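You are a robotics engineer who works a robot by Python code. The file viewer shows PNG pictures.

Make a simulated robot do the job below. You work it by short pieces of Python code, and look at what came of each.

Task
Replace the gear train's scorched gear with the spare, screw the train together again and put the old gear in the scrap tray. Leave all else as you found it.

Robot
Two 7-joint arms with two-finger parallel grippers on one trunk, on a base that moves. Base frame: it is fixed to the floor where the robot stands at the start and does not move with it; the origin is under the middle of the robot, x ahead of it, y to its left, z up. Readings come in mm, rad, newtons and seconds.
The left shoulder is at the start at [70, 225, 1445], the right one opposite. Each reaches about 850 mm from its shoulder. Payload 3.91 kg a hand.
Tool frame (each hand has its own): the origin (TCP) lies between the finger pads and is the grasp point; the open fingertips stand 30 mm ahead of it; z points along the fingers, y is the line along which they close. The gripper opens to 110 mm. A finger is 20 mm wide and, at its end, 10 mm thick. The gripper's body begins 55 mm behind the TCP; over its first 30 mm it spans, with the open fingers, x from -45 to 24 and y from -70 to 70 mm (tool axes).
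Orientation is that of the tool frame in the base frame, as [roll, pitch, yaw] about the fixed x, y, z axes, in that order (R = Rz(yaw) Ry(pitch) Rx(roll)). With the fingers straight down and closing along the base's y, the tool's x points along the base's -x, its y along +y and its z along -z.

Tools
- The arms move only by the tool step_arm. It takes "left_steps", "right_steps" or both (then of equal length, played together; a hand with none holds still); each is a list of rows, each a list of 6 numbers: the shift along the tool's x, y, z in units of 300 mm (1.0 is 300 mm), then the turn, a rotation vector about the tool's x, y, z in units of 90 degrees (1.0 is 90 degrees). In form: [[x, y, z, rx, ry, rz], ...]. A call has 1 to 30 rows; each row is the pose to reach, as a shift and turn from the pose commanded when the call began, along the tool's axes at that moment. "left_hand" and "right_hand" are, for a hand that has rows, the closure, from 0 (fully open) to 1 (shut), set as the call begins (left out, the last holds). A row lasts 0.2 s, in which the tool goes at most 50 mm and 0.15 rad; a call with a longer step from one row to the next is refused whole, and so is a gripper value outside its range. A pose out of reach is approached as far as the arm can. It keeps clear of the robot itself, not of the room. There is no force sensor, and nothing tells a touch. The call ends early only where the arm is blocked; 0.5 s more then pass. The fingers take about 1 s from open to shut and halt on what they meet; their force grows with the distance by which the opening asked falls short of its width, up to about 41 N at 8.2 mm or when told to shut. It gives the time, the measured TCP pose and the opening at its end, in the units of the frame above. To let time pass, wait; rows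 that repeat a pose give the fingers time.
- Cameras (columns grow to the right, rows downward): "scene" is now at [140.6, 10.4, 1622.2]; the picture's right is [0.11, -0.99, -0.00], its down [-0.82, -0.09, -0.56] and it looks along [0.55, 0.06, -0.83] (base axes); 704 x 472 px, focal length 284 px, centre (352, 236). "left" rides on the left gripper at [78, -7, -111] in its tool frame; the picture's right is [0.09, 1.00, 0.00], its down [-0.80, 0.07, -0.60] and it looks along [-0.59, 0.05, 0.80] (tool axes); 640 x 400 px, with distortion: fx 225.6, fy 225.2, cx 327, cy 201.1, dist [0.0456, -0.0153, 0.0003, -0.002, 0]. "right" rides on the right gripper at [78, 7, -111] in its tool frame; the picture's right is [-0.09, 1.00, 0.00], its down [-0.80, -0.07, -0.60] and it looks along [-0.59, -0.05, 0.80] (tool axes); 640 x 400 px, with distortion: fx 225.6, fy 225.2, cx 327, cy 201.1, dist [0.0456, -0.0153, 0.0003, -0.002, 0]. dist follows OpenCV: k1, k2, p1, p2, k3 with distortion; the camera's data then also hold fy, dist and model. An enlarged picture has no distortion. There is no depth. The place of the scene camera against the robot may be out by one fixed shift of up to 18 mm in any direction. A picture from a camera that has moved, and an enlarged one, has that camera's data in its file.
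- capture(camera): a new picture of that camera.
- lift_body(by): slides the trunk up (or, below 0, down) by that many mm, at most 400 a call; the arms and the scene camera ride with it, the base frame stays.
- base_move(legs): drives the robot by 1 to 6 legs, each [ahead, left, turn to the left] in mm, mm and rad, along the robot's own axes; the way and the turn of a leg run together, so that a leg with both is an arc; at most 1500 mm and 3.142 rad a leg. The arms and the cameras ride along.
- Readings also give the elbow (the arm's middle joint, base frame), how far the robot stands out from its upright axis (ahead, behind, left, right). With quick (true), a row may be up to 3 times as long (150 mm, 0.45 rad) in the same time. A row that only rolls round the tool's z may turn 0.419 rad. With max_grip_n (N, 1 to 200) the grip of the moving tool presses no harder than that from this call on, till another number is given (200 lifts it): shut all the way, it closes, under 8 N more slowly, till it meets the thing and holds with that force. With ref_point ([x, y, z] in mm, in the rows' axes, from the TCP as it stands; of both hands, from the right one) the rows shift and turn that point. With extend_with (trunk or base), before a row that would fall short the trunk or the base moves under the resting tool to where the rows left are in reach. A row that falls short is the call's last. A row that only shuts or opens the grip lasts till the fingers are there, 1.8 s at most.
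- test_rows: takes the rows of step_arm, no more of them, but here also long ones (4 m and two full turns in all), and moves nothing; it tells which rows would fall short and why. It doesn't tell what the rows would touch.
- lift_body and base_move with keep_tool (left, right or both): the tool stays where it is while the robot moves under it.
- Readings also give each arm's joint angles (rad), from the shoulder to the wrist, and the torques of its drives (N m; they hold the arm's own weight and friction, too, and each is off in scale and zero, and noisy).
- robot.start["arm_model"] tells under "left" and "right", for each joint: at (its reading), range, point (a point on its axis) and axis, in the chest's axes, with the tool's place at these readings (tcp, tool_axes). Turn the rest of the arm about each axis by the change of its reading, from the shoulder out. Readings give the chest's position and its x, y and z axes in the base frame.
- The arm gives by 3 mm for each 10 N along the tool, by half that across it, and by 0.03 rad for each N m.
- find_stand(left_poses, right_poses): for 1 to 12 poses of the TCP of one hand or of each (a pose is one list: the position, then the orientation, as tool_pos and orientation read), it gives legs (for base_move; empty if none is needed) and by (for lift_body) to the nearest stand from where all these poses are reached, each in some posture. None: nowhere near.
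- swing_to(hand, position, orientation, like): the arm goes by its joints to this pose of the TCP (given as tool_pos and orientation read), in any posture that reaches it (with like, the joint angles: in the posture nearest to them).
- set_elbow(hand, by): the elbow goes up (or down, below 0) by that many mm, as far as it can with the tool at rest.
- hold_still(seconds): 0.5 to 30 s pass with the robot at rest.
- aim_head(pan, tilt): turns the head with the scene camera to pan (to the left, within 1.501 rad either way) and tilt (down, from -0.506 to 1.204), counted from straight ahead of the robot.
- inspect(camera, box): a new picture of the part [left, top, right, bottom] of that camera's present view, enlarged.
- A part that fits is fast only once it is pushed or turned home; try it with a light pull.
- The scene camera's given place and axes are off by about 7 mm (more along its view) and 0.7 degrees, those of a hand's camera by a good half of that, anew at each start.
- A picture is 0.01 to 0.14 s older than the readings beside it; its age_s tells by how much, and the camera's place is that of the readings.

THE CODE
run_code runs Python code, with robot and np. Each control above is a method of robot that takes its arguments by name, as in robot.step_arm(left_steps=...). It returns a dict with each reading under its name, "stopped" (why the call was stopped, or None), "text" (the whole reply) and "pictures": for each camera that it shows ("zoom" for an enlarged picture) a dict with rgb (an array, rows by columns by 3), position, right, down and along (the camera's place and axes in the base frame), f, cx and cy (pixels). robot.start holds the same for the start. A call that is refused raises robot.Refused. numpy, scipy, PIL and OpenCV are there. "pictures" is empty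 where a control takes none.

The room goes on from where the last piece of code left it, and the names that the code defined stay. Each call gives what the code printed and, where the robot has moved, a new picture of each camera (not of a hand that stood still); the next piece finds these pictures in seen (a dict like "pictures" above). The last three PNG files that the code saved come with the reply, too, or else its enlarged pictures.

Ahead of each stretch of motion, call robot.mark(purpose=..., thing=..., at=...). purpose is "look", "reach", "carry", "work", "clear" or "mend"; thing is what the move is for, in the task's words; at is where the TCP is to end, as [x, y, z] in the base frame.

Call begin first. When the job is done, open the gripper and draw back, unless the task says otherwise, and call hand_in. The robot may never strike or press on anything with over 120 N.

Request:
begin()

```text
The code runs in /workdir/runs/start0.
t: 0.0
left_tool_pos: [537.2, 248.8, 998.9]
left_orientation: [-3.141, -0.004, -3.141]
left_grip_width: 110.1
left_joint angles: [0.316, -0.012, 0.182, 1.384, -0.511, -1.709, 0.339]
left_joint torques: [12.59, 1.36, -0.17, 8.45, -0.02, 0.0, -0.04]
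left_elbow: [180.2, 225.8, 1165.5]
right_tool_pos: [407.4, -175.0, 999.4]
right_orientation: [3.141, -0.001, 3.141]
right_grip_width: 110.0
right_joint angles: [-0.112, -0.127, 0.063, 1.862, -0.618, -1.777, 0.531]
right_joint torques: [7.69, -2.36, -1.33, 7.78, -0.06, -0.1, 0.03]
right_elbow: [56.4, -186.1, 1148.3]
trunk travel left (down, up): [-940.0, 0.0]
robot x, y, heading: [-0.6, -0.5, -0.001]
stands out: [584.0, 265.0, 322.0, 286.0]
chest position: [5.0, 1.0, 1444.0]
chest axes: [[1.0, 0.0, -0.0033], [0.0, 1.0, -0.0003], [0.0033, 0.0003, 1.0]]
head pan, tilt: [0.115, 0.976]
at 0 s; pictures: scene, right, left
```

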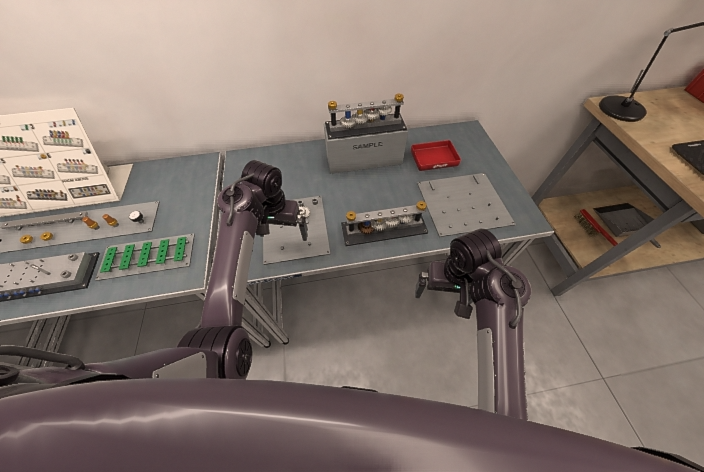

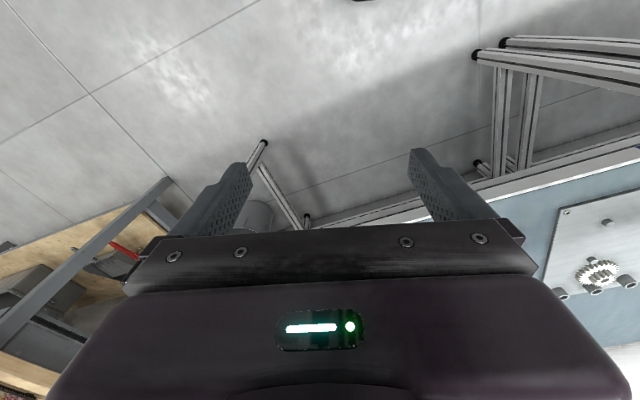

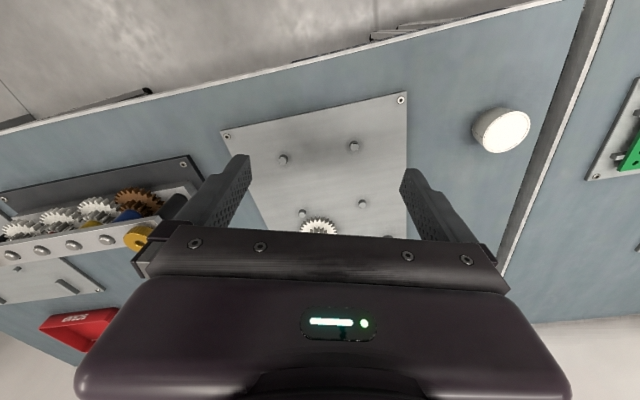

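```python
from PIL import Image
import cv2
print(robot.start.keys())
print(robot.start["arm_model"])
def save(p,name): Image.fromarray(p['rgb']).save(name)
r=robot.inspect(camera="scene",box=[330,185,440,259]); z1=r['pictures']['zoom']; save(z1,'a.png')
print({k:v for k,v in z1.items() if k!='rgb'}, z1['rgb'].shape)
r=robot.inspect(camera="scene",box=[310,85,420,159]); z2=r['pictures']['zoom']; save(z2,'b.png')
r=robot.inspect(camera="scene",box=[400,130,540,245]); z3=r['pictures']['zoom']; save(z3,'c.png')
```

```text
dict_keys(['stopped', 'text', 't', 'left_tool_pos', 'left_orientation', 'left_grip_width', 'left_joint angles', 'left_joint torques', 'left_elbow', 'right_tool_pos', 'right_orientation', 'right_grip_width', 'right_joint angles', 'right_joint torques', 'right_elbow', 'trunk travel left (down, up)', 'robot x, y, heading', 'stands out', 'chest position', 'chest axes', 'head pan, tilt', 'pictures', 'arm_model'])
{'left': {'at': [0.31625, -0.01204, 0.18064, 1.3837, -0.51138, -1.70833, 0.33912], 'range': [[-1.15192, 2.96706], [-0.40143, 2.56563], [-2.56563, 2.56563], [0.03491, 2.51327], [-1.46608, 1.46608], [-2.00713, 2.00713], [-3.00197, 3.00197]], 'point': [[65.3, 154.6, 0.5], [65.3, 224.6, 0.5], [93.6, 223.5, -85.0], [178.2, 224.6, -278.2], [459.3, 273.4, -262.3], [529.3, 248.7, -251.7], [529.6, 248.7, -306.7]], 'axis': [[0.0, -1.0, -0.0003], [0.9494, -0.0001, 0.3142], [-0.3141, 0.0117, 0.9493], [0.1669, -0.9837, 0.0674], [-0.1348, 0.0449, 0.9899], [-0.3324, -0.9431, -0.0024], [-0.0055, -0.0006, 1.0]], 'slides': [False, False, False, False, False, False, False], 'tcp': [530.3, 248.8, -441.7], 'tool_axes': [[-1.0, -0.0002, -0.0055], [-0.0002, 1.0, 0.0006], [0.0055, 0.0006, -1.0]]}, 'right': {'at': [-0.11083, -0.12741, 0.06301, 1.86157, -0.61854, -1.77727, 0.53093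], 'range': [[-1.15192, 2.96706], [-0.40143, 2.56563], [-2.56563, 2.56563], [0.03491, 2.51327], [-1.46608, 1.46608], [-2.00713, 2.00713], [-3.00197, 3.00197]], 'point': [[65.3, -155.4, 0.4], [65.3, -225.4, 0.3], [55.7, -214.0, -88.4], [53.2, -188.5, -297.8], [336.2, -213.8, -268.2], [399.4, -176.7, -252.5], [399.7, -176.7, -307.5]], 'axis': [[0.0, -1.0, -0.0003], [-0.9942, 0.0, 0.1074], [-0.1065, 0.1274, -0.9861], [-0.0761, -0.9899, -0.1196], [0.1823, 0.1041, -0.9777], [0.5063, -0.8623, 0.0026], [0.0056, 0.0003, -1.0]], 'slides': [False, False, False, False, False, False, False], 'tcp': [400.5, -176.6, -442.4], 'tool_axes': [[-1.0, 0.0, -0.0056], [0.0, 1.0, 0.0003], [0.0056, 0.0003, -1.0]]}}
{'position': array([ 140.6,   10.4, 1622.2]), 'right': array([ 1.144e-01, -9.934e-01, -1.000e-04]), 'down': array([-0.824 , -0.0949, -0.5586]), 'along': array([ 0.5549,  0.064 , -0.8294]), 'f': 1812.1, 'cx': 141.5, 'cy': 325.3, 'age_s': 0.101} (472, 704, 3)
at 0 s; pictures: a.png, b.png, c.png
```

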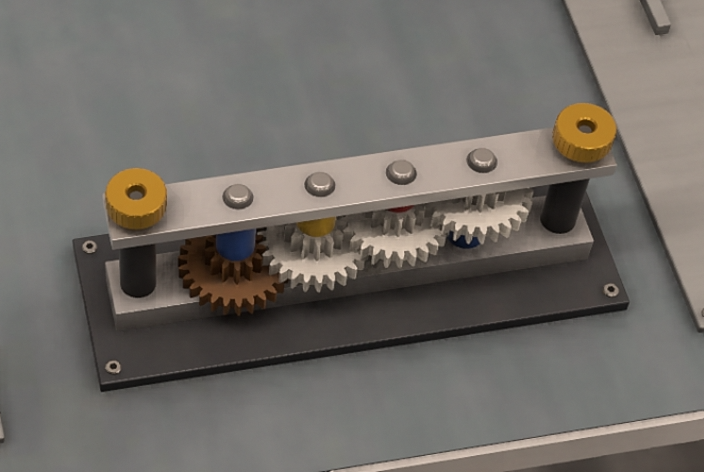

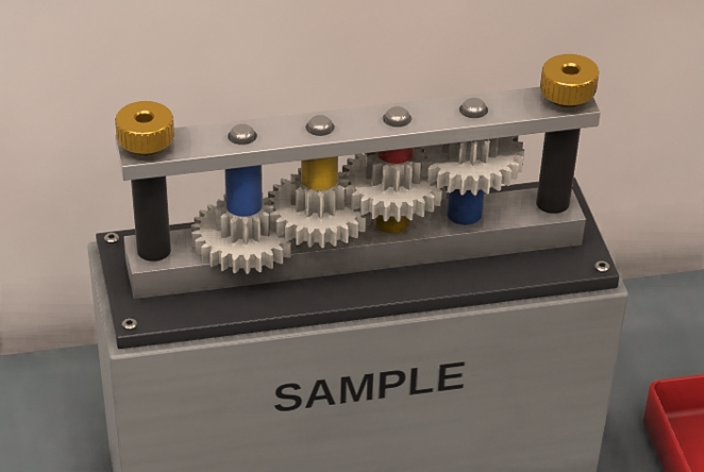

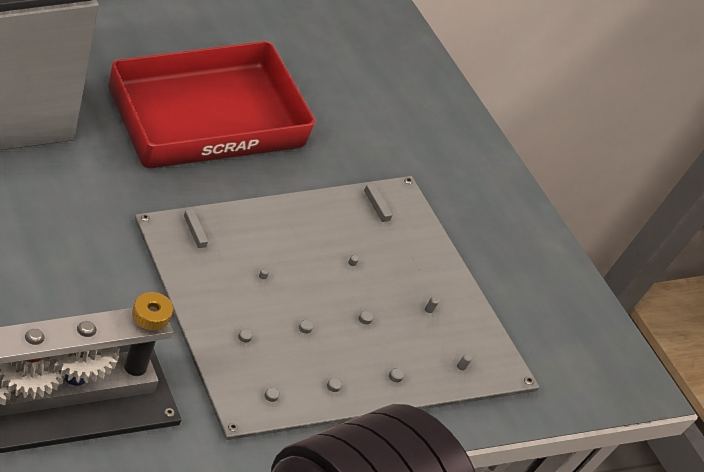

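```python
r=robot.inspect(camera="scene",box=[240,180,350,270]); z4=r['pictures']['zoom']; save(z4,'a.png')
r=robot.inspect(camera="left",box=[0,150,210,290]); z5=r['pictures']['zoom']; save(z5,'b.png')
r=robot.inspect(camera="right",box=[520,190,640,320]); z6=r['pictures']['zoom']; save(z6,'c.png')
```

```text
at 0 s; pictures: a.png, b.png, c.png
```

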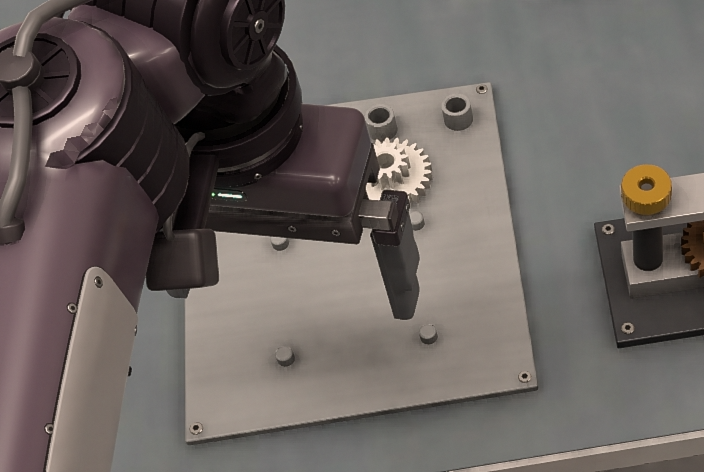

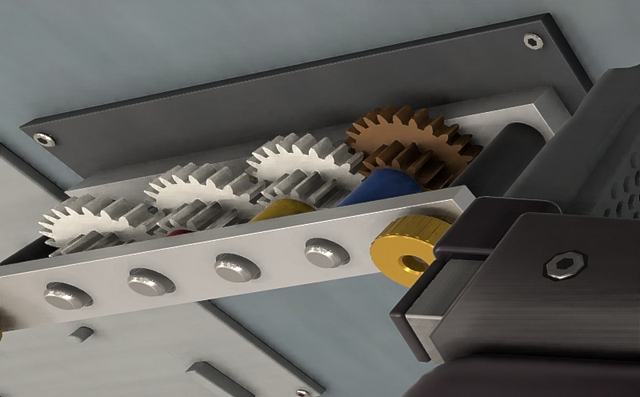

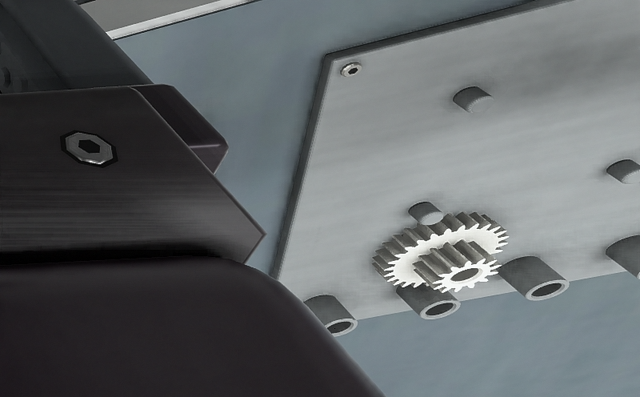

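```python
r=robot.inspect(camera="scene",box=[0,100,140,215]); save(r['pictures']['zoom'],'a.png')
r=robot.inspect(camera="left",box=[210,80,430,250]); z7=r['pictures']['zoom']; save(z7,'b.png')
r=robot.inspect(camera="scene",box=[0,190,220,310]); save(r['pictures']['zoom'],'c.png')
```

```text
at 0 s; pictures: a.png, b.png, c.png
```

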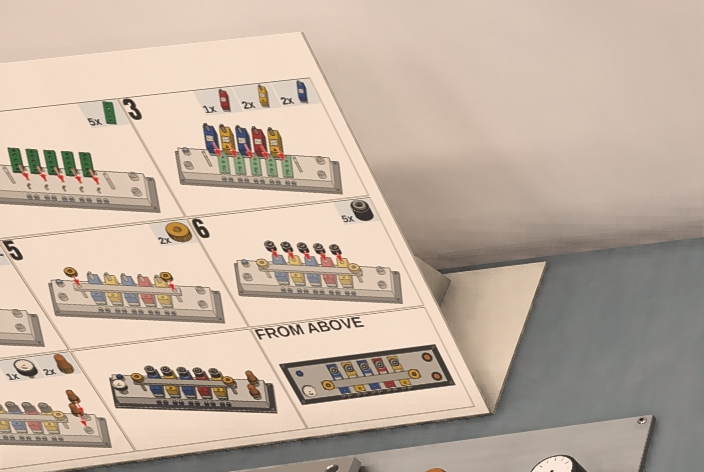

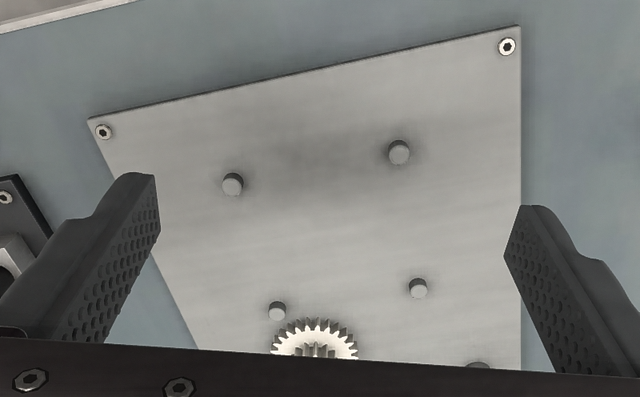

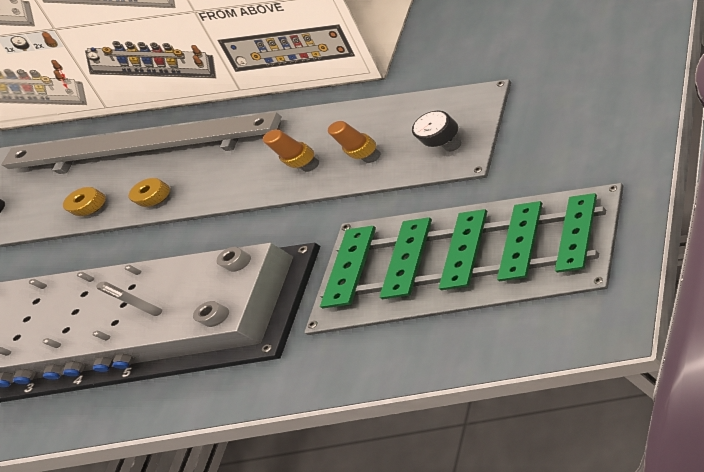

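```python
from scipy.spatial.transform import Rotation as Rot
np.set_printoptions(precision=1,suppress=True,linewidth=150)
def ray(p,uv):
    u,v=uv
    if 'dist' in p and p['dist'] is not None:
        K=np.array([[p['f'],0,p['cx']],[0,p.get('fy',p['f']),p['cy']],[0,0,1]])
        x,y=cv2.undistortPoints(np.array([[[u,v]]],float),K,np.array(p['dist'],float))[0,0]
    else:
        x,y=(u-p['cx'])/p['f'],(v-p['cy'])/p.get('fy',p['f'])
    d=x*np.array(p['right'])+y*np.array(p['down'])+np.array(p['along'])
    return np.array(p['position'],float),d/np.linalg.norm(d)
def tri(*obs):
    A=np.zeros((3,3));b=np.zeros(3);rs=[ray(p,uv) for p,uv in obs]
    for o,d in rs:
        M=np.eye(3)-np.outer(d,d);A+=M;b+=M@o
    X=np.linalg.solve(A,b)
    return X,[round(float(np.linalg.norm(np.cross(X-o,d))),1) for o,d in rs]
def onz(p,uv,z):
    o,d=ray(p,uv);return o+d*(z-o[2])/d[2]
print({k:v for k,v in z5.items() if k!='rgb'})
print({k:v for k,v in robot.start['pictures']['left'].items() if k!='rgb'})
print('shaft1',tri((z1,(237,193)),(z5,(321,258))))
print('shaft2',tri((z1,(320,181)),(z5,(232,273))))
print('shaft3',tri((z1,(401,169)),(z5,(146,287))))
print('shaft4',tri((z1,(482,157)),(z5,(63,301))))
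print('nutL',tri((z1,(135,190)),(z5,(414,264))))
print('screw FL',tri((z1,(113,367)),(z5,(533,41))))
print('screw FR',tri((z1,(611,290)),(z5,(44,139))))
print('Lplate FR',tri((z4,(524,377)),(z7,(103,131)),(z6,(351,69))),tri((z7,(103,131)),(z6,(351,69))))
print('Lplate FL',tri((z4,(196,428)),(z7,(507,46))))
print('peg',tri((z4,(428,331)),(z7,(232,187)),(z6,(479,103))),tri((z7,(232,187)),(z6,(479,103))))
print('spare',tri((z4,(385,160)),(z6,(466,275))))
```

```text
{'position': array([ 458.8,  243.1, 1111.5]), 'right': array([-0.1,  1. ,  0. ]), 'down': array([0.8, 0.1, 0.6]), 'along': array([ 0.6,  0.1, -0.8]), 'f': 648.8, 'cx': 938.1, 'cy': 145.2, 'age_s': 0.112}
{'position': array([ 458.8,  243.1, 1111.5]), 'right': array([-0.1,  1. ,  0. ]), 'down': array([0.8, 0.1, 0.6]), 'along': array([ 0.6,  0.1, -0.8]), 'f': 225.6, 'cx': 327.0, 'cy': 201.1, 'fy': 225.2, 'dist': array([ 0., -0.,  0., -0.,  0.]), 'model': 'radial', 'age_s': 0.112}
shaft1 (array([667.7,  24.7, 941. ]), [7.6, 7.6])
shaft2 (array([679.4, -14. , 941. ]), [7.6, 7.6])
shaft3 (array([690.6, -52. , 941.5]), [7.7, 7.7])
shaft4 (array([702.1, -90.3, 941.8]), [7.8, 7.8])
nutL (array([654.6,  71.5, 952.7]), [7.8, 7.8])
screw FL (array([610.8,  80.2, 864.5]), [8.8, 8.8])
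screw FR (array([ 685. , -166.3,  864.8]), [9.1, 9.1])
Lplate FR (array([564.4, 139.3, 867.4]), [12.7, 4.9, 7.8]) (array([559.1, 141.6, 864.8]), [1.4, 1.4])
Lplate FL (array([496.9, 301.6, 917.9]), [3.8, 3.8])
peg (array([585.4, 200.5, 873.4]), [13.2, 5.0, 8.2]) (array([580. , 203.1, 870.7]), [1.6, 1.6])
spare (array([701.4, 248.1, 889.1]), [10.1, 10.1])
at 0 s; pictures: none, as the robot has not moved
```

```python
np.set_printoptions(precision=2,suppress=True,linewidth=150)
S0=robot.start['pictures']['scene']; L0=robot.start['pictures']['left']; R0=robot.start['pictures']['right']
for z in (860,865,870):
    print(z,'left cam',onz(z7,(103,131),z),onz(z7,(507,46),z),onz(z5,(533,41),z),onz(z5,(44,139),z))
    print(z,'scene   ',onz(z4,(524,377),z),onz(z4,(196,428),z),onz(z1,(113,367),z),onz(z1,(611,290),z))
    print(z,'right',onz(z6,(351,69),z))
```

```text
860 left cam [562.52 138.94 860.  ] [507.31 324.16 860.  ] [603.28  80.96 860.  ] [ 677.25 -166.31  860.  ]
860 scene    [582.61 137.32 860.  ] [526.76 321.23 860.  ] [623.97  80.48 860.  ] [ 699.85 -167.95  860.  ]
860 right [561.72 147.13 860.  ]
865 left cam [560.46 141.01 865.  ] [506.35 322.55 865.  ] [600.41  84.18 865.  ] [ 672.9  -158.17  865.  ]
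865 scene    [579.71 136.48 865.  ] [524.22 319.19 865.  ] [620.8   80.02 865.  ] [ 696.18 -166.78  865.  ]
865 right [557.06 140.81 865.  ]
870 left cam [558.4  143.08 870.  ] [505.38 320.93 870.  ] [597.54  87.41 870.  ] [ 668.56 -150.03  870.  ]
870 scene    [576.81 135.65 870.  ] [521.69 317.15 870.  ] [617.63  79.56 870.  ] [ 692.51 -165.61  870.  ]
870 right [552.41 134.5  870.  ]
at 0 s; pictures: none, as the robot has not moved
```

```python
def sc(p,uv,z): return onz(p,uv,z)+np.array([-20,2,0])
th=np.radians(16.7)
W=np.array([np.cos(th),np.sin(th),0]);U=np.array([-np.sin(th),np.cos(th),0])
s=[sc(z1,uv,941) for uv in [(237,193),(320,181),(401,169),(482,157)]]
O=np.mean(s,0);O[2]=0;print(O)
def wk(X): d=X-O; return np.array([d@W,d@U,X[2]])
for x in s: print('shaft',wk(x))
print('nuts',wk(sc(z1,(135,190),952)),wk(sc(z1,(585,125),952)))
for n,uv in dict(FL=(232,427),FR=(528,380),BL=(146,217),BR=(408,181)).items(): print('Rplate',n,wk(sc(z3,uv,864)))
for uv in [(272,394),(334,384),(396,374),(245,335),(306,326),(366,317),(263,272),(353,259)]: print('peg',wk(sc(z3,uv,871)))
for uv in [(464,367),(431,310)]: print('pin foot',wk(sc(z3,uv,864)))
for uv in [(188,210),(202,243),(369,187),(386,217)]: print('rail',wk(sc(z3,uv,872)))
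for uv in [(111,62),(270,42),(315,122),(143,146)]: print('tray',wk(sc(z3,uv,890)))
for uv in [(285,352),(428,331),(280,241),(417,218)]: print('Lpeg',wk(sc(z4,uv,871)))
print('spare',wk(sc(z4,(385,160),885)))
for uv in [(380,117),(456,106)]: print('socket',wk(sc(z4,uv,880)))
for uv in [(332,170),(403,163)]: print('sample foot',wk(sc(S0,uv,860)))
for uv in [(240,280),(552,231),(478,120),(226,151)]: print('table',wk(sc(S0,uv,860)))
for z in (980,1000,1020): print('sample base',wk(sc(z2,(129,323),z)),wk(sc(z2,(602,266),z)))
print('robot',wk(np.zeros(3)))
```

```text
[674.83 -29.51   0.  ]
shaft [ -0.34  60.6  941.  ]
shaft [ -0.2   19.98 941.  ]
shaft [  0.11 -20.07 941.  ]
shaft [  0.43 -60.51 941.  ]
nuts [  1.46 109.62 952.  ] [   2.46 -110.7   952.  ]
Rplate FL [ -59.05 -174.14  864.  ]
Rplate FR [ -57.25 -426.09  864.  ]
Rplate BL [ 172.14 -177.53  864.  ]
Rplate BR [ 173.62 -428.5   864.  ]
peg [ -38.56 -213.07  871.  ]
peg [ -37.9  -265.54  871.  ]
peg [ -37.23 -318.63  871.  ]
peg [  22.44 -213.18  871.  ]
peg [  22.64 -266.33  871.  ]
peg [  22.99 -319.25  871.  ]
peg [  85.58 -252.83  871.  ]
peg [  86.12 -334.85  871.  ]
pin foot [ -35.79 -381.12  864.  ]
pin foot [  25.58 -381.3   864.  ]
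rail [ 166.53 -213.06  872.  ]
rail [ 126.18 -212.04  872.  ]
rail [ 165.32 -383.81  872.  ]
rail [ 127.36 -383.21  872.  ]
tray [ 352.68 -194.72  890.  ]
tray [ 354.28 -356.76  890.  ]
tray [ 237.34 -355.54  890.  ]
tray [ 234.46 -189.25  890.  ]
Lpeg [-23.62 331.16 871.  ]
Lpeg [-23.79 246.4  871.  ]
Lpeg [ 58.82 330.91 871.  ]
Lpeg [ 61.69 245.33 871.  ]
spare [100.41 260.36 885.  ]
socket [141.28 261.18 880.  ]
socket [141.98 211.37 880.  ]
sample foot [300.4  131.04 860.  ]
sample foot [ 290.32 -147.7   860.  ]
table [-108.72  459.47  860.  ]
table [-109.24 -538.68  860.  ]
table [ 501.83 -553.84  860.  ]
table [485.05 538.67 860.  ]
sample base [346.75 124.64 980.  ] [ 350.32 -150.8   980.  ]
sample base [ 319.79  126.97 1000.  ] [ 323.25 -139.9  1000.  ]
sample base [ 292.83  129.3  1020.  ] [ 296.18 -128.99 1020.  ]
robot [-637.89  222.18    0.  ]
at 0 s; pictures: none, as the robot has not moved
```

```python
from scipy.optimize import least_squares
AM=robot.start['arm_model']
def fk(side,q):
    m=AM[side];R=np.eye(3);t=np.zeros(3);pts=[]
    for i in range(7):
        p=np.array(m['point'][i]);a=np.array(m['axis'][i]);a=a/np.linalg.norm(a)
        pts.append(R@p+t)
        Ri=Rot.from_rotvec(a*(q[i]-m['at'][i])).as_matrix()
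        t=R@(p-Ri@p)+t;R=R@Ri
    return R@np.array(m['tcp'])+t,R@np.array(m['tool_axes']).T,pts
def Rdown(yaw): return Rot.from_euler('z',yaw).as_matrix()@np.diag([-1.,1,-1])
def ik(side,P,R,q0=None):
    m=AM[side];rg=np.array(m['range']);q0=np.array(m['at']) if q0 is None else q0
    def f(q):
        p,r,_=fk(side,q)
        marg=np.maximum(0,0.25-np.minimum(q-rg[:,0],rg[:,1]-q))
        return np.r_[p-P,200*Rot.from_matrix(r.T@R).as_rotvec(),0.2*(q-q0)[:6],3*marg]
    s=least_squares(f,np.clip(q0,rg[:,0]+.01,rg[:,1]-.01),bounds=(rg[:,0],rg[:,1]))
    return s.x,np.linalg.norm(s.fun[:6]),np.min(np.minimum(s.x-rg[:,0],rg[:,1]-s.x)[:6])
tg={'left':[(0,60,900),(0,-60,930),(0,-60,1010),(0,110,970),(-24,246,900),(-24,331,900),(60,331,900),(100,260,900),(-24,246,1010)],
    'right':[(0,60,900),(0,60,1010),(0,0,960),(0,110,970),(0,-110,970),(-38,-213,900),(-38,-213,1010),(22,-266,900),(86,-335,900),(146,-298,900),(280,-260,900),(280,-260,940)]}
for wb in (-480,-440,-400):
  for dz in (0,-80,-160):
    out=[]
    for side in tg:
        for (w,u,z) in tg[side]:
            P=np.array([w-wb-5,u+20,z-1444-dz]);q,e,mg=ik(side,P,Rdown(0))
            out.append(f"{mg:.2f}" if e<1 else f"X{e:.0f}")
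        out.append('|')
    print(wb,dz,' '.join(out))
```

```text
-480 0 0.39 0.24 0.20 0.34 0.47 0.50 0.57 0.51 0.22 | 0.17 0.13 0.24 0.06 0.32 0.45 0.22 0.47 0.55 0.14 X91 X76 |
-480 -80 0.30 0.20 0.10 0.13 0.30 0.31 0.39 0.43 0.01 | 0.14 0.13 0.21 0.03 0.14 0.29 0.00 0.33 0.42 0.50 X62 X51 |
-480 -160 0.12 0.10 X21 X15 0.09 0.10 0.17 0.21 X40 | 0.14 X13 0.01 0.03 X14 0.08 X41 0.12 0.19 0.30 X41 X34 |
-440 0 0.42 0.28 0.23 0.32 0.45 0.45 0.54 0.51 0.22 | 0.22 0.18 0.27 0.10 0.32 0.46 0.22 0.46 0.53 0.51 X62 X47 |
-440 -80 0.30 0.23 0.06 0.12 0.29 0.30 0.34 0.37 0.00 | 0.18 0.08 0.18 0.08 0.12 0.29 X1 0.30 0.36 0.44 X34 X22 |
-440 -160 0.09 0.06 X29 X20 0.08 0.08 0.13 0.15 X42 | 0.16 X23 X6 0.03 X19 0.08 X42 0.09 0.14 0.21 X13 X5 |
-400 0 0.46 0.32 0.24 0.32 0.43 0.40 0.50 0.49 0.23 | 0.26 0.22 0.30 0.14 0.32 0.48 0.23 0.45 0.50 0.51 X35 X19 |
-400 -80 0.29 0.24 0.03 0.11 0.26 0.27 0.31 0.33 0.00 | 0.23 0.05 0.15 0.14 0.11 0.30 0.00 0.29 0.32 0.38 X6 0.38 |
-400 -160 0.08 0.03 X35 X22 0.09 0.08 0.10 0.12 X41 | 0.13 X31 X12 X1 X21 0.09 X40 0.08 0.11 0.16 0.45 0.35 |
at 0 s; pictures: none, as the robot has not moved
```

```python
def bw(w,u,z): return O+w*W+u*U+np.array([0,0,z])
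d=bw(-410,-20,0)[:2]; a=th/2
v=np.array([[np.cos(a),np.sin(a)],[-np.sin(a),np.cos(a)]])@d/(np.sin(a)/a)
print(d,v)
robot.mark(purpose="reach",thing="gear train",at=[float(x) for x in bw(-3,-195,999)])
r=robot.base_move(legs=[[float(v[0]),float(v[1]),float(th)]])
print(r['text']); last=r
print(wk(np.array(r['left_tool_pos'])),wk(np.array(r['right_tool_pos'])))
```

```text
[ 287.87 -166.48] [ 261.57 -207.25]
t: 2.8
left_tool_pos: [730.0, 225.4, 999.0]
left_orientation: [-3.141, -0.003, -2.849]
left_grip_width: 110.1
left_joint angles: [0.319, -0.012, 0.182, 1.381, -0.511, -1.709, 0.339]
left_joint torques: [12.03, 1.08, -0.01, 8.71, -0.12, -0.07, -0.05]
left_elbow: [398.0, 100.6, 1165.0]
right_tool_pos: [728.4, -218.5, 998.9]
right_orientation: [3.141, -0.004, -2.848]
right_grip_width: 110.0
right_joint angles: [-0.11, -0.127, 0.063, 1.861, -0.618, -1.778, 0.531]
right_joint torques: [7.04, -2.92, -1.15, 7.95, -0.16, -0.2, -0.01]
right_elbow: [397.4, -333.4, 1146.8]
trunk travel left (down, up): [-940.0, 0.0]
robot x, y, heading: [287.8, -168.7, 0.299]
stands out: [586.0, 265.0, 321.0, 287.0]
chest position: [292.5, -166.4, 1444.7]
chest axes: [[0.9575, 0.2882, -0.0044], [-0.2883, 0.9576, 0.0002], [0.0043, 0.0011, 1.0]]
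head pan, tilt: [0.115, 0.976]
[126.09 228.3  999.  ] [  -3.   -196.42  998.9 ]
at 3 s; pictures: scene, right, left
```

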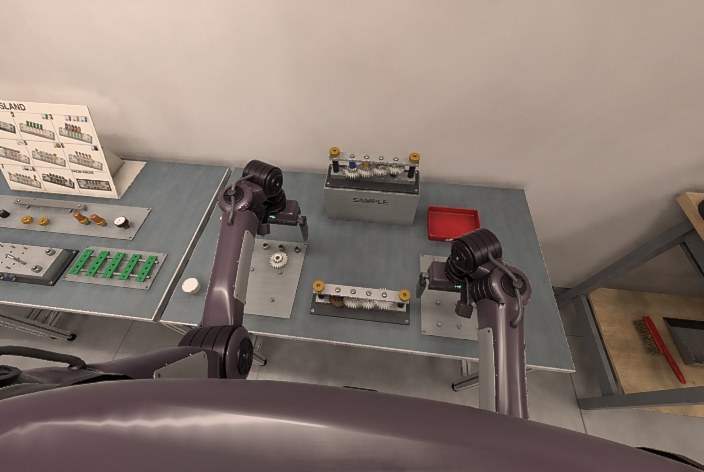

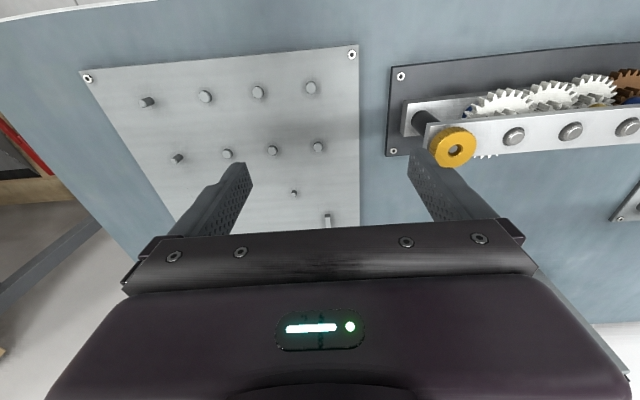

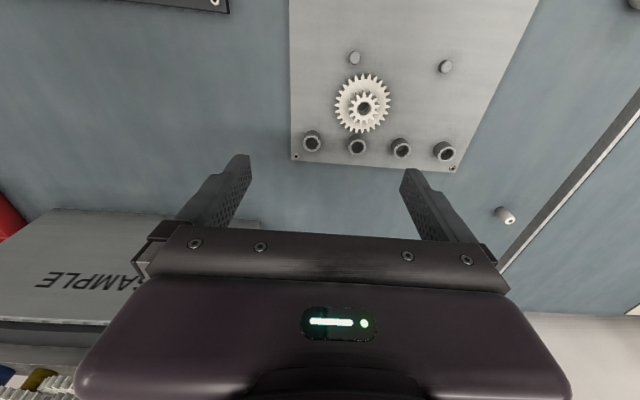

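```python
def pose(r,side):
    return np.array(r[side+'_tool_pos'],float),Rot.from_euler('xyz',r[side+'_orientation']).as_matrix()
PIC={}
def zoom(cam,box,name,show=None):
    r=robot.inspect(camera=cam,box=[int(b) for b in box]);p=dict(r['pictures']['zoom']);p['cam']=cam
    if cam!='scene': p['pose']=pose(last,cam)
    PIC[name]=p
    if show: save(p,show)
    return p
p=zoom('right',[380,50,640,212],'r1a','a.png'); print({k:v for k,v in p.items() if k!='rgb'})
p=zoom('left',[280,30,500,180],'l1a','b.png')
p=zoom('scene',[302,262,420,341],'s1a','c.png')
r=robot.capture(camera='right');print(r.keys());print(r['text'])
```

```text
{'position': array([ 651.3, -235.7, 1110. ]), 'right': array([-0.2 ,  0.98, -0.  ]), 'down': array([0.79, 0.16, 0.59]), 'along': array([ 0.58,  0.12, -0.81]), 'f': 560.5, 'cx': -128.3, 'cy': 369.7, 'age_s': 0.103, 'cam': 'right', 'pose': (array([ 728.4, -218.5,  998.9]), array([[-0.96, -0.29, -0.  ],
       [-0.29,  0.96, -0.  ],
       [ 0.  ,  0.  , -1.  ]]))}
dict_keys(['stopped', 'text', 'taken', 'pictures'])
taken
at 3 s; pictures: a.png, b.png, c.png
```

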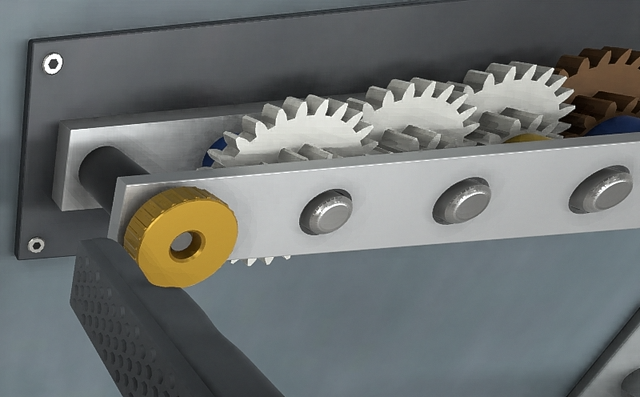

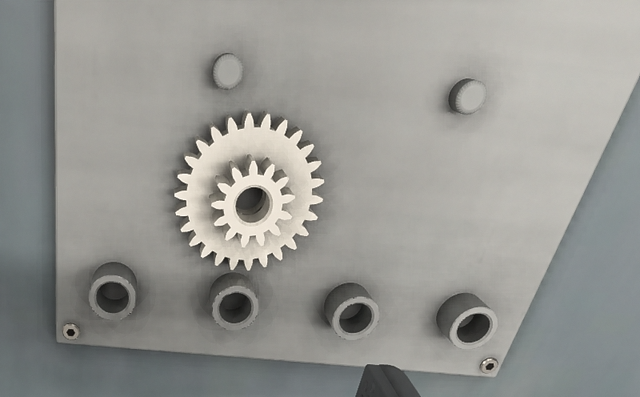

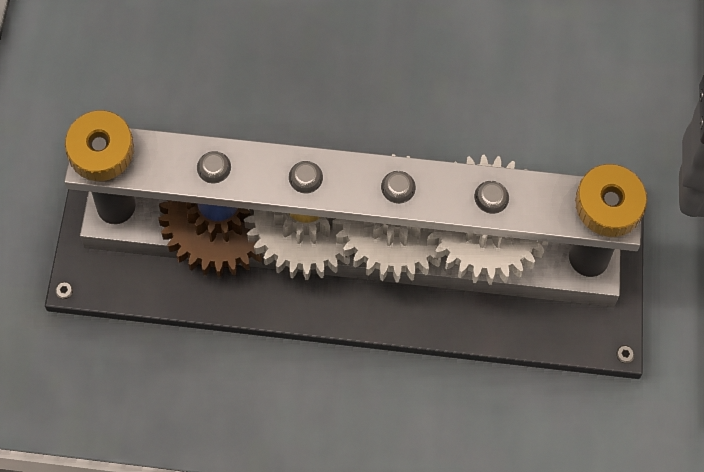

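```python
np.set_printoptions(precision=4,suppress=True,linewidth=150)
def proj(p,X):
    d=np.atleast_2d(X)-np.array(p['position']);x=d@p['right'];y=d@p['down'];z=d@p['along']
    x,y=x/z,y/z
    if p.get('dist') is not None:
        k1,k2,p1,p2,k3=p['dist'];r2=x*x+y*y;k=1+k1*r2+k2*r2*r2
        x,y=x*k+2*p1*x*y+p2*(r2+2*x*x),y*k+p1*(r2+2*y*y)+2*p2*x*y
    return np.c_[x*p['f']+p['cx'],y*p.get('fy',p['f'])+p['cy']]
for side in('left','right'):
    for rr,pp in ((robot.start,robot.start['pictures'][side]),(last,seen[side])):
        P,R=pose(rr,side);print(side,R.T@(pp['position']-P),R.T@pp['right'],R.T@pp['down'],R.T@pp['along'])
ims=[]
for side in('left','right'):
    row=[]
    for box in ([180,140,286,206],[380,135,486,201]):
        p=zoom(side,box,f'f{side}{box[0]}');im=p['rgb'].copy();P,R=p['pose']
        for y in(-55,55):
            for X in ([10,y,30],[-10,y,30],[10,y*65/55,30],[-10,y*65/55,30],[10,y,0],[-10,y,0]):
                uv=proj(p,P+R@np.array(X,float))[0];cv2.circle(im,tuple(int(t) for t in uv),3,(255,0,0),-1)
        row.append(im)
    ims.append(np.hstack(row))
Image.fromarray(np.vstack(ims)).save('a.png')
```

```text
left [  78.8531   -5.7201 -112.2821] [ 0.0873  0.9962 -0.0008] [-0.7995  0.0695 -0.5967] [-0.5944  0.0528  0.8024]
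left [  78.6607   -6.6525 -110.4606] [ 0.0881  0.9962 -0.0022] [-0.8008  0.0696 -0.5948] [-0.5924  0.0541  0.8038]
right [  79.0146    5.8191 -111.1176] [-0.087   0.9962  0.0005] [-0.8014 -0.0697 -0.594 ] [-0.5918 -0.0521  0.8044]
right [  79.2222    5.9138 -110.7805] [-0.0897  0.9961  0.0011] [-0.8007 -0.0715 -0.5948] [-0.5924 -0.0542  0.8039]
at 3 s; pictures: a.png
```

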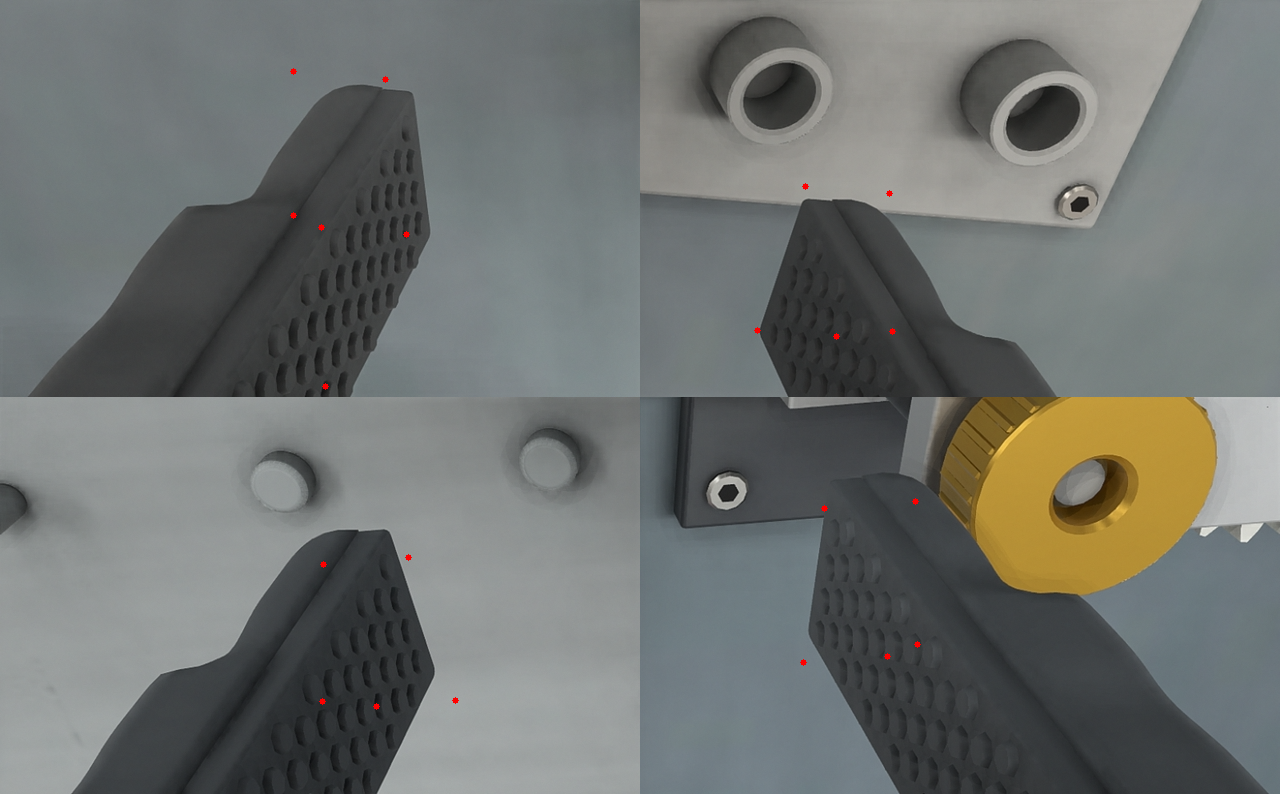

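```python
import time,pickle
from scipy import ndimage as ndi
np.set_printoptions(precision=2,suppress=True,linewidth=150)
def T_(P,R): T=np.eye(4);T[:3,:3]=R;T[:3,3]=P;return T
def inv(T): return T_(-T[:3,:3].T@T[:3,3],T[:3,:3].T)
def ex(v): return T_(v[:3],Rot.from_rotvec(v[3:6]).as_matrix())
def lg(T): return np.r_[T[:3,3],Rot.from_matrix(T[:3,:3]).as_rotvec()]
def camT(p): return T_(np.array(p['position']),Rot.from_matrix(np.c_[p['right'],p['down'],p['along']]).as_matrix())
WK=T_(O,np.c_[W,U,[0,0,1]])   # work frame -> base
WKi=inv(WK)
STOP={}  # (id) -> dict(cam, tool T (work frame), camera T reading, est)
def nomHE(s):
    a=np.array([-0.5924,s*0.0535,0.8038]);r_=np.array([s*0.088,0.9961,0]);return T_(np.array([78.5,-s*6.3,-111.]),Rot.from_matrix(np.c_[r_,np.cross(a,r_),a]).as_matrix())
NOM={'left':nomHE(1),'right':nomHE(-1)};HE={k:v.copy() for k,v in NOM.items()}
def addstop(sid,cam,rd,pic):
    d=dict(cam=cam,camread=WKi@camT(pic),full=pic)
    if cam!='scene':
        d['read']=WKi@T_(*pose(rd,cam));d['tool']=d['read'].copy();d['width']=rd[cam+'_grip_width'];d['q']=rd[cam+'_joint angles']
    else: d['C']=d['camread'].copy()
    STOP[sid]=d;return d
def CT(sid):
    d=STOP[sid];return d['C'] if d['cam']=='scene' else d['tool']@HE[d['cam']]
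def pj(sid,p,X):
    C=CT(sid);Y=(np.atleast_2d(np.array(X,float))-C[:3,3])@C[:3,:3]
    q=dict(p);q.update(position=np.zeros(3),right=np.array([1.,0,0]),down=np.array([0,1.,0]),along=np.array([0,0,1.]))
    return proj(q,Y)
def nrm(p,uv): return np.array([(uv[0]-p['cx'])/p['f'],(uv[1]-p['cy'])/p.get('fy',p['f'])])
def bp(sid,p,uv,z):
    C=CT(sid);d=C[:3,:3]@np.r_[nrm(p,uv),1];return C[:3,3]+d*(z-C[2,3])/d[2]
def zat(sid,X,mag=6,name=None):
    d=STOP[sid];f=d['full'];H,Wd=f['rgb'].shape[:2];uv=pj(sid,f,X)[0]
    w,h=Wd/mag,H/mag
    l=np.clip(uv[0]-w/2,0,Wd-w);t=np.clip(uv[1]-h/2,0,H-h)
    p=dict(robot.inspect(camera=d['cam'],box=[int(l),int(t),int(l+w),int(t+h)])['pictures']['zoom']);p['sid']=sid
    if name: PIC[name]=p
    return p
def rect(sid,p,X,half,res):
    # top view: up = +w, left = +u
    n=int(2*half/res);g=(np.arange(n)-(n-1)/2)*res
    uu,ww=np.meshgrid(X[1]-g,X[0]-g)
    uv=pj(sid,p,np.c_[ww.ravel(),uu.ravel(),np.full(n*n,X[2])]).astype(np.float32)
    im=cv2.remap(p['rgb'],uv[:,0].reshape(n,n),uv[:,1].reshape(n,n),cv2.INTER_CUBIC)
    return im,(lambda c,r:np.array([X[0]-(r-(n-1)/2)*res,X[1]-(c-(n-1)/2)*res,X[2]]))
OBS=[];PT={}
def addobs(sid,name,p,uv,sig=1.0):
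    global OBS
    OBS=[o for o in OBS if not(o[0]==sid and o[1]==name)]
    OBS.append((sid,name,nrm(p,uv),sig/p['f']))
def findscrew(sid,p,X,half=14):
    res=0.1;im,f=rect(sid,p,X,half,res);g=cv2.GaussianBlur(im.astype(np.float32).mean(2),(0,0),1)
    yy,xx=np.mgrid[-32:33,-32:33]*res;rr=np.hypot(xx,yy)
    k=np.where(rr<1.3,-1.,0)/np.sum(rr<1.3)+np.where((rr>2.0)&(rr<2.9),1.,0)/np.sum((rr>2.0)&(rr<2.9))
    sc_=cv2.filter2D(g,-1,k);sc_[:32]=sc_[-32:]=0;sc_[:,:32]=sc_[:,-32:]=0
    r0,c0=np.unravel_index(sc_.argmax(),sc_.shape)
    sub=g[r0-32:r0+33,c0-32:c0+33];lo=np.median(sub[rr<1.0]);hi=np.percentile(sub[(rr>2.0)&(rr<2.9)],30)
    lab,_=ndi.label((sub<(lo+hi)/2)&(rr<2.6));m=ndi.binary_fill_holes(lab==lab[32,32])
    cy,cx=ndi.center_of_mass(m);c,r_=c0-32+cx,r0-32+cy
    ok=lab[32,32]>0 and 4<m.sum()*res*res<12 and sc_.max()>30
    v=im.copy();cv2.drawMarker(v,(int(round(c)),int(round(r_))),(255,0,0) if ok else (0,0,255),cv2.MARKER_CROSS,12)
    return ok,f(c,r_),m.sum()*res*res,sc_.max(),v
addstop('L0','left',robot.start,L0);addstop('R0','right',robot.start,R0);addstop('S0','scene',None,S0)
addstop('L1','left',last,seen['left']);addstop('R1','right',last,seen['right']);addstop('S1','scene',None,seen['scene'])
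for sid in('S0','S1'):
    STOP[sid]['C'][:3,3]+=WKi[:3,:3]@np.array([-20,2,0]) if sid=='S0' else np.array([-20,2,0])
def und(sid,uv):
    p=STOP[sid]['full'];o,d=ray(p,uv);d=camT(p)[:3,:3].T@d;C=CT(sid);d=C[:3,:3]@d
    return lambda z:C[:3,3]+d*(z-C[2,3])/d[2]
for n,uv in dict(TFR=(401,76),TBR=(394,151),RFL=(352,54),RFR=(88,78),LFR=(622,219)).items(): print(n,und('R1',uv)(866))
for n,uv in dict(LBR=(297,157),LBL=(453,168),TBL=(215,2)).items(): print(n,und('L1',uv)(866))
print(bp('S1',PIC['s1a'],(64,290),866),bp('S1',PIC['s1a'],(626,354),866))
print(bp('L0',z5,(533,41),866),bp('L0',z5,(44,139),866),bp('L0',z7,(103,131),866),bp('L0',z7,(507,46),866))
```

```text
TFR [ -42.74 -123.4   866.  ]
TBR [  32.8  -122.86  866.  ]
RFL [ -64.13 -169.15  866.  ]
RFR [ -64.03 -415.28  866.  ]
LFR [163.09 198.91 866.  ]
LBR [165.94 197.33 866.  ]
LBL [164.01 384.54 866.  ]
TBL [ 37.65 131.55 866.  ]
[-41.2 128.  866. ] [ -41.13 -127.29  866.  ]
[-39.77 131.7  866.  ] [ -39.73 -118.62  866.  ] [-61.53 196.88 866.  ] [-61.38 384.42 866.  ]
at 3 s; pictures: none, as the robot has not moved
```

```python
SCR=dict(TFR=(-41,-123),TBR=(35,-123),TFL=(-41,130),TBL=(35,130),RFL=(-62,-171),RFR=(-62,-418),RBL=(166,-171),RBR=(166,-418),LFR=(-62,197),LFL=(-62,384),LBR=(165,197),LBL=(165,384))
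for k,v in SCR.items(): PT[k]=np.array([v[0],v[1],866.])
def tile(ims,n=6,sz=200):
    ims=[cv2.resize(i,(sz,sz),interpolation=cv2.INTER_AREA) for i in ims]
    while len(ims)%n: ims.append(np.zeros_like(ims[0]))
    return np.vstack([np.hstack(ims[i:i+n]) for i in range(0,len(ims),n)])
def screws(sid,names=None,pics=None,half=14,vis=None):
    f=STOP[sid]['full'];H,Wd=f['rgb'].shape[:2];out=[]
    for n in (names or SCR):
        C=CT(sid);Y=(PT[n]-C[:3,3])@C[:3,:3]
        if Y[2]<30 or abs(Y[0]/Y[2])>1.5 or abs(Y[1]/Y[2])>1: continue
        uv=pj(sid,f,PT[n])[0]
        if not(3<uv[0]<Wd-3 and 1<uv[1]<H-3): continue
        if STOP[sid]['cam']!='scene' and uv[1]>235 and 120<uv[0]<540: continue
        p=pics[n] if pics else zat(sid,PT[n])
        ok,X,a,s_,v=findscrew(sid,p,PT[n],half)
        cv2.putText(v,f"{sid} {n}",(4,20),0,0.7*half/14,(255,255,0),1 if half<10 else 2)
        if vis is not None: vis.append(v)
        if ok: addobs(sid,n,p,pj(sid,p,X)[0],1.0);out.append((n,(X-PT[n])[:2].round(1).tolist()))
    print(sid,out)
vis=[]
screws('R1',vis=vis);screws('L1',vis=vis);screws('S1',vis=vis)
screws('L0',['TFL','TFR','LFR','LFL'],dict(TFL=z5,TFR=z5,LFR=z7,LFL=z7),vis=vis)
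screws('R0',['LFR'],dict(LFR=z6),vis=vis)
screws('S0',['TFL','TFR','TBL','LFR','LFL','LBR','RFL','RFR','RBL','RBR'],dict(TFL=z1,TFR=z1,TBL=z1,LFR=z4,LFL=z4,LBR=z4,RFL=z3,RFR=z3,RBL=z3,RBR=z3),vis=vis)
Image.fromarray(tile(vis,8,150)).save('a.png')
```

```text
R1 [('TFR', [-1.4, -0.5]), ('TBR', [-2.3, -0.4]), ('RFL', [-1.8, 1.7]), ('RFR', [-1.5, 1.5]), ('LBR', [-1.2, 0.9])]
L1 [('LBR', [0.3, -0.7]), ('LBL', [0.0, 0.7])]
S1 [('TFR', [0.3, -3.9]), ('TBR', [-2.8, -0.8]), ('TFL', [0.2, -1.6]), ('TBL', [-4.1, -0.5]), ('RFL', [-0.6, -0.8]), ('RBL', [0.2, -2.0]), ('RBR', [1.0, -4.3]), ('LFR', [-0.6, -4.2]), ('LBR', [0.3, -3.9]), ('LBL', [-2.9, 9.6])]
L0 [('TFL', [1.5, 1.0]), ('LFR', [1.1, -0.7]), ('LFL', [0.8, 0.4])]
R0 [('LFR', [-0.6, -0.2])]
S0 [('TFL', [2.2, -1.9]), ('TFR', [3.6, -6.6]), ('TBL', [1.4, -2.1]), ('LFR', [0.4, -3.3]), ('LFL', [-0.6, 1.0]), ('LBR', [2.7, -3.8]), ('RFL', [2.5, -3.2]), ('RFR', [3.9, -7.6]), ('RBL', [5.3, -5.0]), ('RBR', [7.7, -10.2])]
at 3 s; pictures: a.png
```

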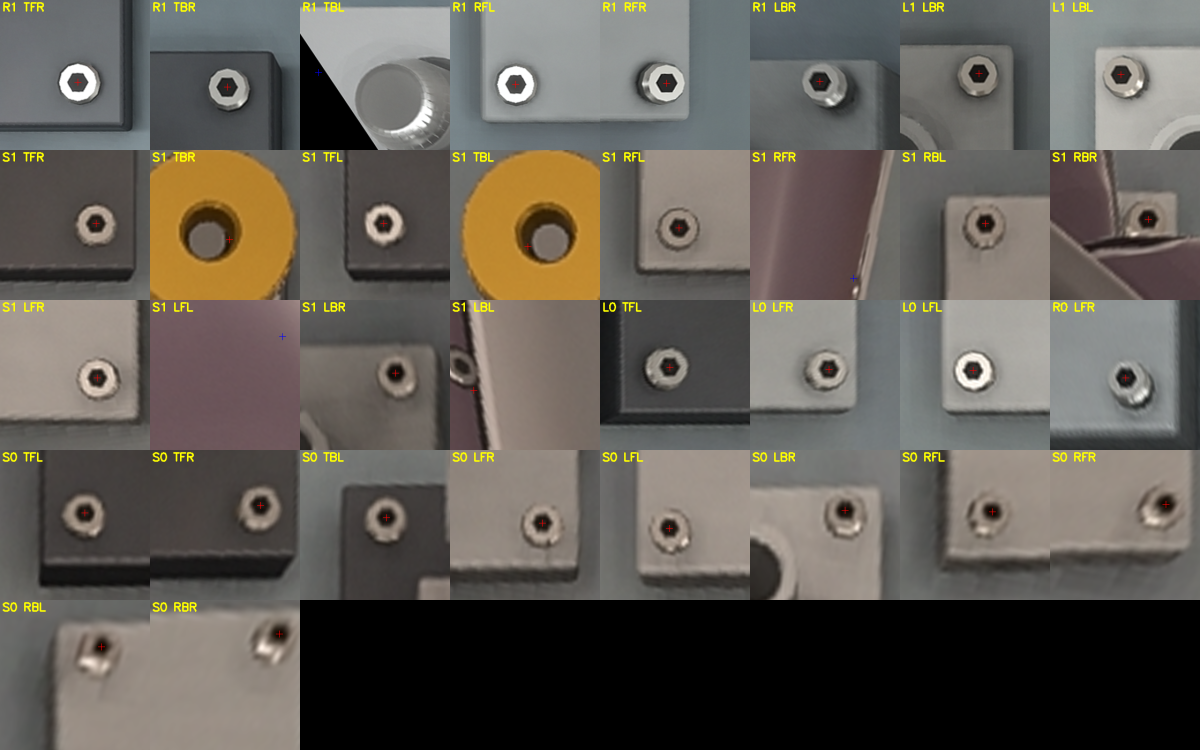

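```python
def drop(sid,*names):
    global OBS
    OBS=[o for o in OBS if not(o[0]==sid and o[1] in names)]
drop('S1','TBR','TBL','LBL')
# fingertip corners (side, normalised xy, x sign, y)
FO=[]
for side,key,y,c in (('left','fleft180',-55,[(413,91),(431,238)]),('left','fleft380',55,[(163,199),(120,332)]),('right','fright180',-55,[(389,133),(435,276)]),('right','fright380',55,[(193,83),(168,235)])):
    for sx,uv in zip((1,-1),c): FO.append((side,nrm(PIC[key],uv),sx,y))
FG=np.array([10.,0.,30.])  # half width, y inset, z of tip
from scipy.sparse import lil_matrix
def BA(verbose=True):
    global FG
    sids=[s for s in STOP if any(o[0]==s for o in OBS)];names=sorted({o[1] for o in OBS})
    ix={};n=15
    for s in sids: ix[s]=n;n+=6
    for k in names: ix[k]=n;n+=3
    x0=np.zeros(n);x0[12:15]=FG
    for i,sd in enumerate(('left','right')): x0[6*i:6*i+6]=lg(inv(NOM[sd])@HE[sd])
    for s in sids:
        d=STOP[s];x0[ix[s]:ix[s]+6]=lg(inv(d['camread'])@d['C']) if d['cam']=='scene' else lg(inv(d['read'])@d['tool'])
    for k in names: x0[ix[k]:ix[k]+3]=PT[k]
    nomr={}
    for sd in NOM:
        v=[lg(inv(NOM[sd])@inv(d['read'])@d['camread']) for d in STOP.values() if d['cam']==sd];nomr[sd]=NOM[sd]@ex(np.mean(v,0))
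    sec={s:lg(inv(STOP[s]['read'])@STOP[s]['camread']@inv(nomr[STOP[s]['cam']])) for s in sids if STOP[s]['cam']!='scene'}
    oi=np.array([sids.index(o[0]) for o in OBS]);pi=np.array([ix[o[1]] for o in OBS]);oxy=np.array([o[2] for o in OBS]);osg=np.array([o[3] for o in OBS])
    P0=x0.copy()
    def f(x,ret=False):
        he={sd:NOM[sd]@ex(x[6*i:6*i+6]) for i,sd in enumerate(('left','right'))}
        res=[x[:12]/np.tile([3,3,3,.006,.006,.006],2),(x[12:15]-[10,0,30])/[1,.4,.7]];Cs=[];Ts=[]
        for s in sids:
            d=STOP[s];v=x[ix[s]:ix[s]+6]
            if d['cam']=='scene': C=d['camread']@ex(v);res.append(v/[20,20,20,.02,.02,.02]);Ts.append(C)
            else:
                T=d['read']@ex(v);C=T@he[d['cam']];Ts.append(T)
                res.append(v/[.4,.4,.4,.002,.002,.002]);res.append((v-sec[s])/[.7,.7,.7,.003,.003,.003])
            Cs.append(C)
        Cs=np.array(Cs)[oi];X=x[pi[:,None]+np.arange(3)]
        Y=np.einsum('ni,nij->nj',X-Cs[:,:3,3],Cs[:,:3,:3]);e=(Y[:,:2]/Y[:,2:]-oxy)/osg[:,None]
        res.append(e.ravel());fe=[]
        for sd,xy,sx,y in FO:
            Yf=(np.array([sx*x[12],y-np.sign(y)*x[13],x[14]])-he[sd][:3,3])@he[sd][:3,:3];fe.append((Yf[:2]/Yf[2]-xy)*1360/2.5)
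        res.append(np.ravel(fe))
        res.append(np.concatenate([(x[ix[k]:ix[k]+3]-P0[ix[k]:ix[k]+3])/30 for k in names]))
        for grp,sg in SAMEZ:
            zs=np.array([x[ix[k]+2] for k in grp if k in ix])
            if len(zs)>1: res.append((zs-zs.mean())/sg)
        if ret: return he,Ts,e,np.array(fe)
        return np.concatenate(res)
    s=least_squares(f,x0,x_scale='jac',loss='soft_l1',f_scale=2,max_nfev=30)
    he,Ts,e,fe=f(s.x,True);HE.update(he);FG=s.x[12:15]
    for sid,T in zip(sids,Ts): STOP[sid]['C' if STOP[sid]['cam']=='scene' else 'tool']=T
    for k in names: PT[k]=s.x[ix[k]:ix[k]+3].copy()
    if verbose:
        print('rms',np.sqrt(np.mean(e**2)).round(2),'finger',np.sqrt(np.mean(fe**2)).round(2),FG)
        print('HE',s.x[:3],s.x[3:6]*1000,s.x[6:9],s.x[9:12]*1000)
        print('bad',[(o[0],o[1],ee.round(1).tolist()) for o,ee in zip(OBS,e) if np.abs(ee).max()>2.5])
SAMEZ=[(['TFR','TBR','TFL','TBL'],.05),(['RFL','RFR','RBL','RBR','LFR','LFL','LBR','LBL'],.05),(['s1','s2','s3','s4'],.1)]
BA()
for k in SCR: print(k,PT[k])
for i,u in enumerate((60,20,-20,-60)): PT[f's{i+1}']=np.array([-3,u+3,941.])
PT['nL']=np.array([-3,113,952.]);PT['nR']=np.array([-3,-107,952.])
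for n,a,b in (('s1',(237,193),(213,163)),('s2',(320,181),(305,174)),('s3',(401,169),(398,184)),('s4',(482,157),(492,194)),('nL',(135,190),(98,141)),('nR',(585,125),(612,195))):
    addobs('S0',n,z1,a,1.5);addobs('S1',n,PIC['s1a'],b,1.5)
for n,a in (('s1',(321,258)),('s2',(232,273)),('s3',(146,287)),('s4',(63,301)),('nL',(414,264))): addobs('L0',n,z5,a,2)
for n,a in (('s2',(613,193)),('s3',(471,205)),('s4',(333,217)),('nR',(187,245))): addobs('R1',n,PIC['r1a'],a,2)
BA()
for k in ('s1','s2','s3','s4','nL','nR'): print(k,PT[k])
```

```text
rms 0.14 finger 0.47 [ 9.57  0.06 30.01]
HE [-2.1  -1.29 -3.72] [-3.11  3.12 -0.92] [0.08 2.32 4.3 ] [ 2.2   0.55 -1.69]
bad []
TFR [ -39.42 -124.82  867.13]
TBR [  34.6  -124.59  867.13]
TFL [-40.73 128.99 867.13]
TBL [ 33.36 129.18 867.13]
RFL [ -60.26 -169.84  865.33]
RFR [ -59.45 -415.66  865.33]
RBL [ 166.32 -169.38  865.33]
RBR [ 167.89 -416.37  865.33]
LFR [-62.05 193.72 865.33]
LFL [-62.86 384.3  865.33]
LBR [164.33 194.47 865.33]
LBL [163.83 385.48 865.33]
rms 0.22 finger 0.49 [ 9.58  0.07 30.01]
HE [-1.83 -1.36 -3.71] [-3.54  1.7  -1.28] [0.13 1.99 4.29] [ 0.14  0.33 -2.13]
bad []
s1 [ -3.53  61.71 943.41]
s2 [ -3.44  22.23 943.4 ]
s3 [ -3.12 -17.3  943.39]
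s4 [ -2.79 -56.94 943.39]
nL [ -4.1  110.21 956.33]
nR [  -2.66 -105.42  955.67]
at 3 s; pictures: none, as the robot has not moved
```

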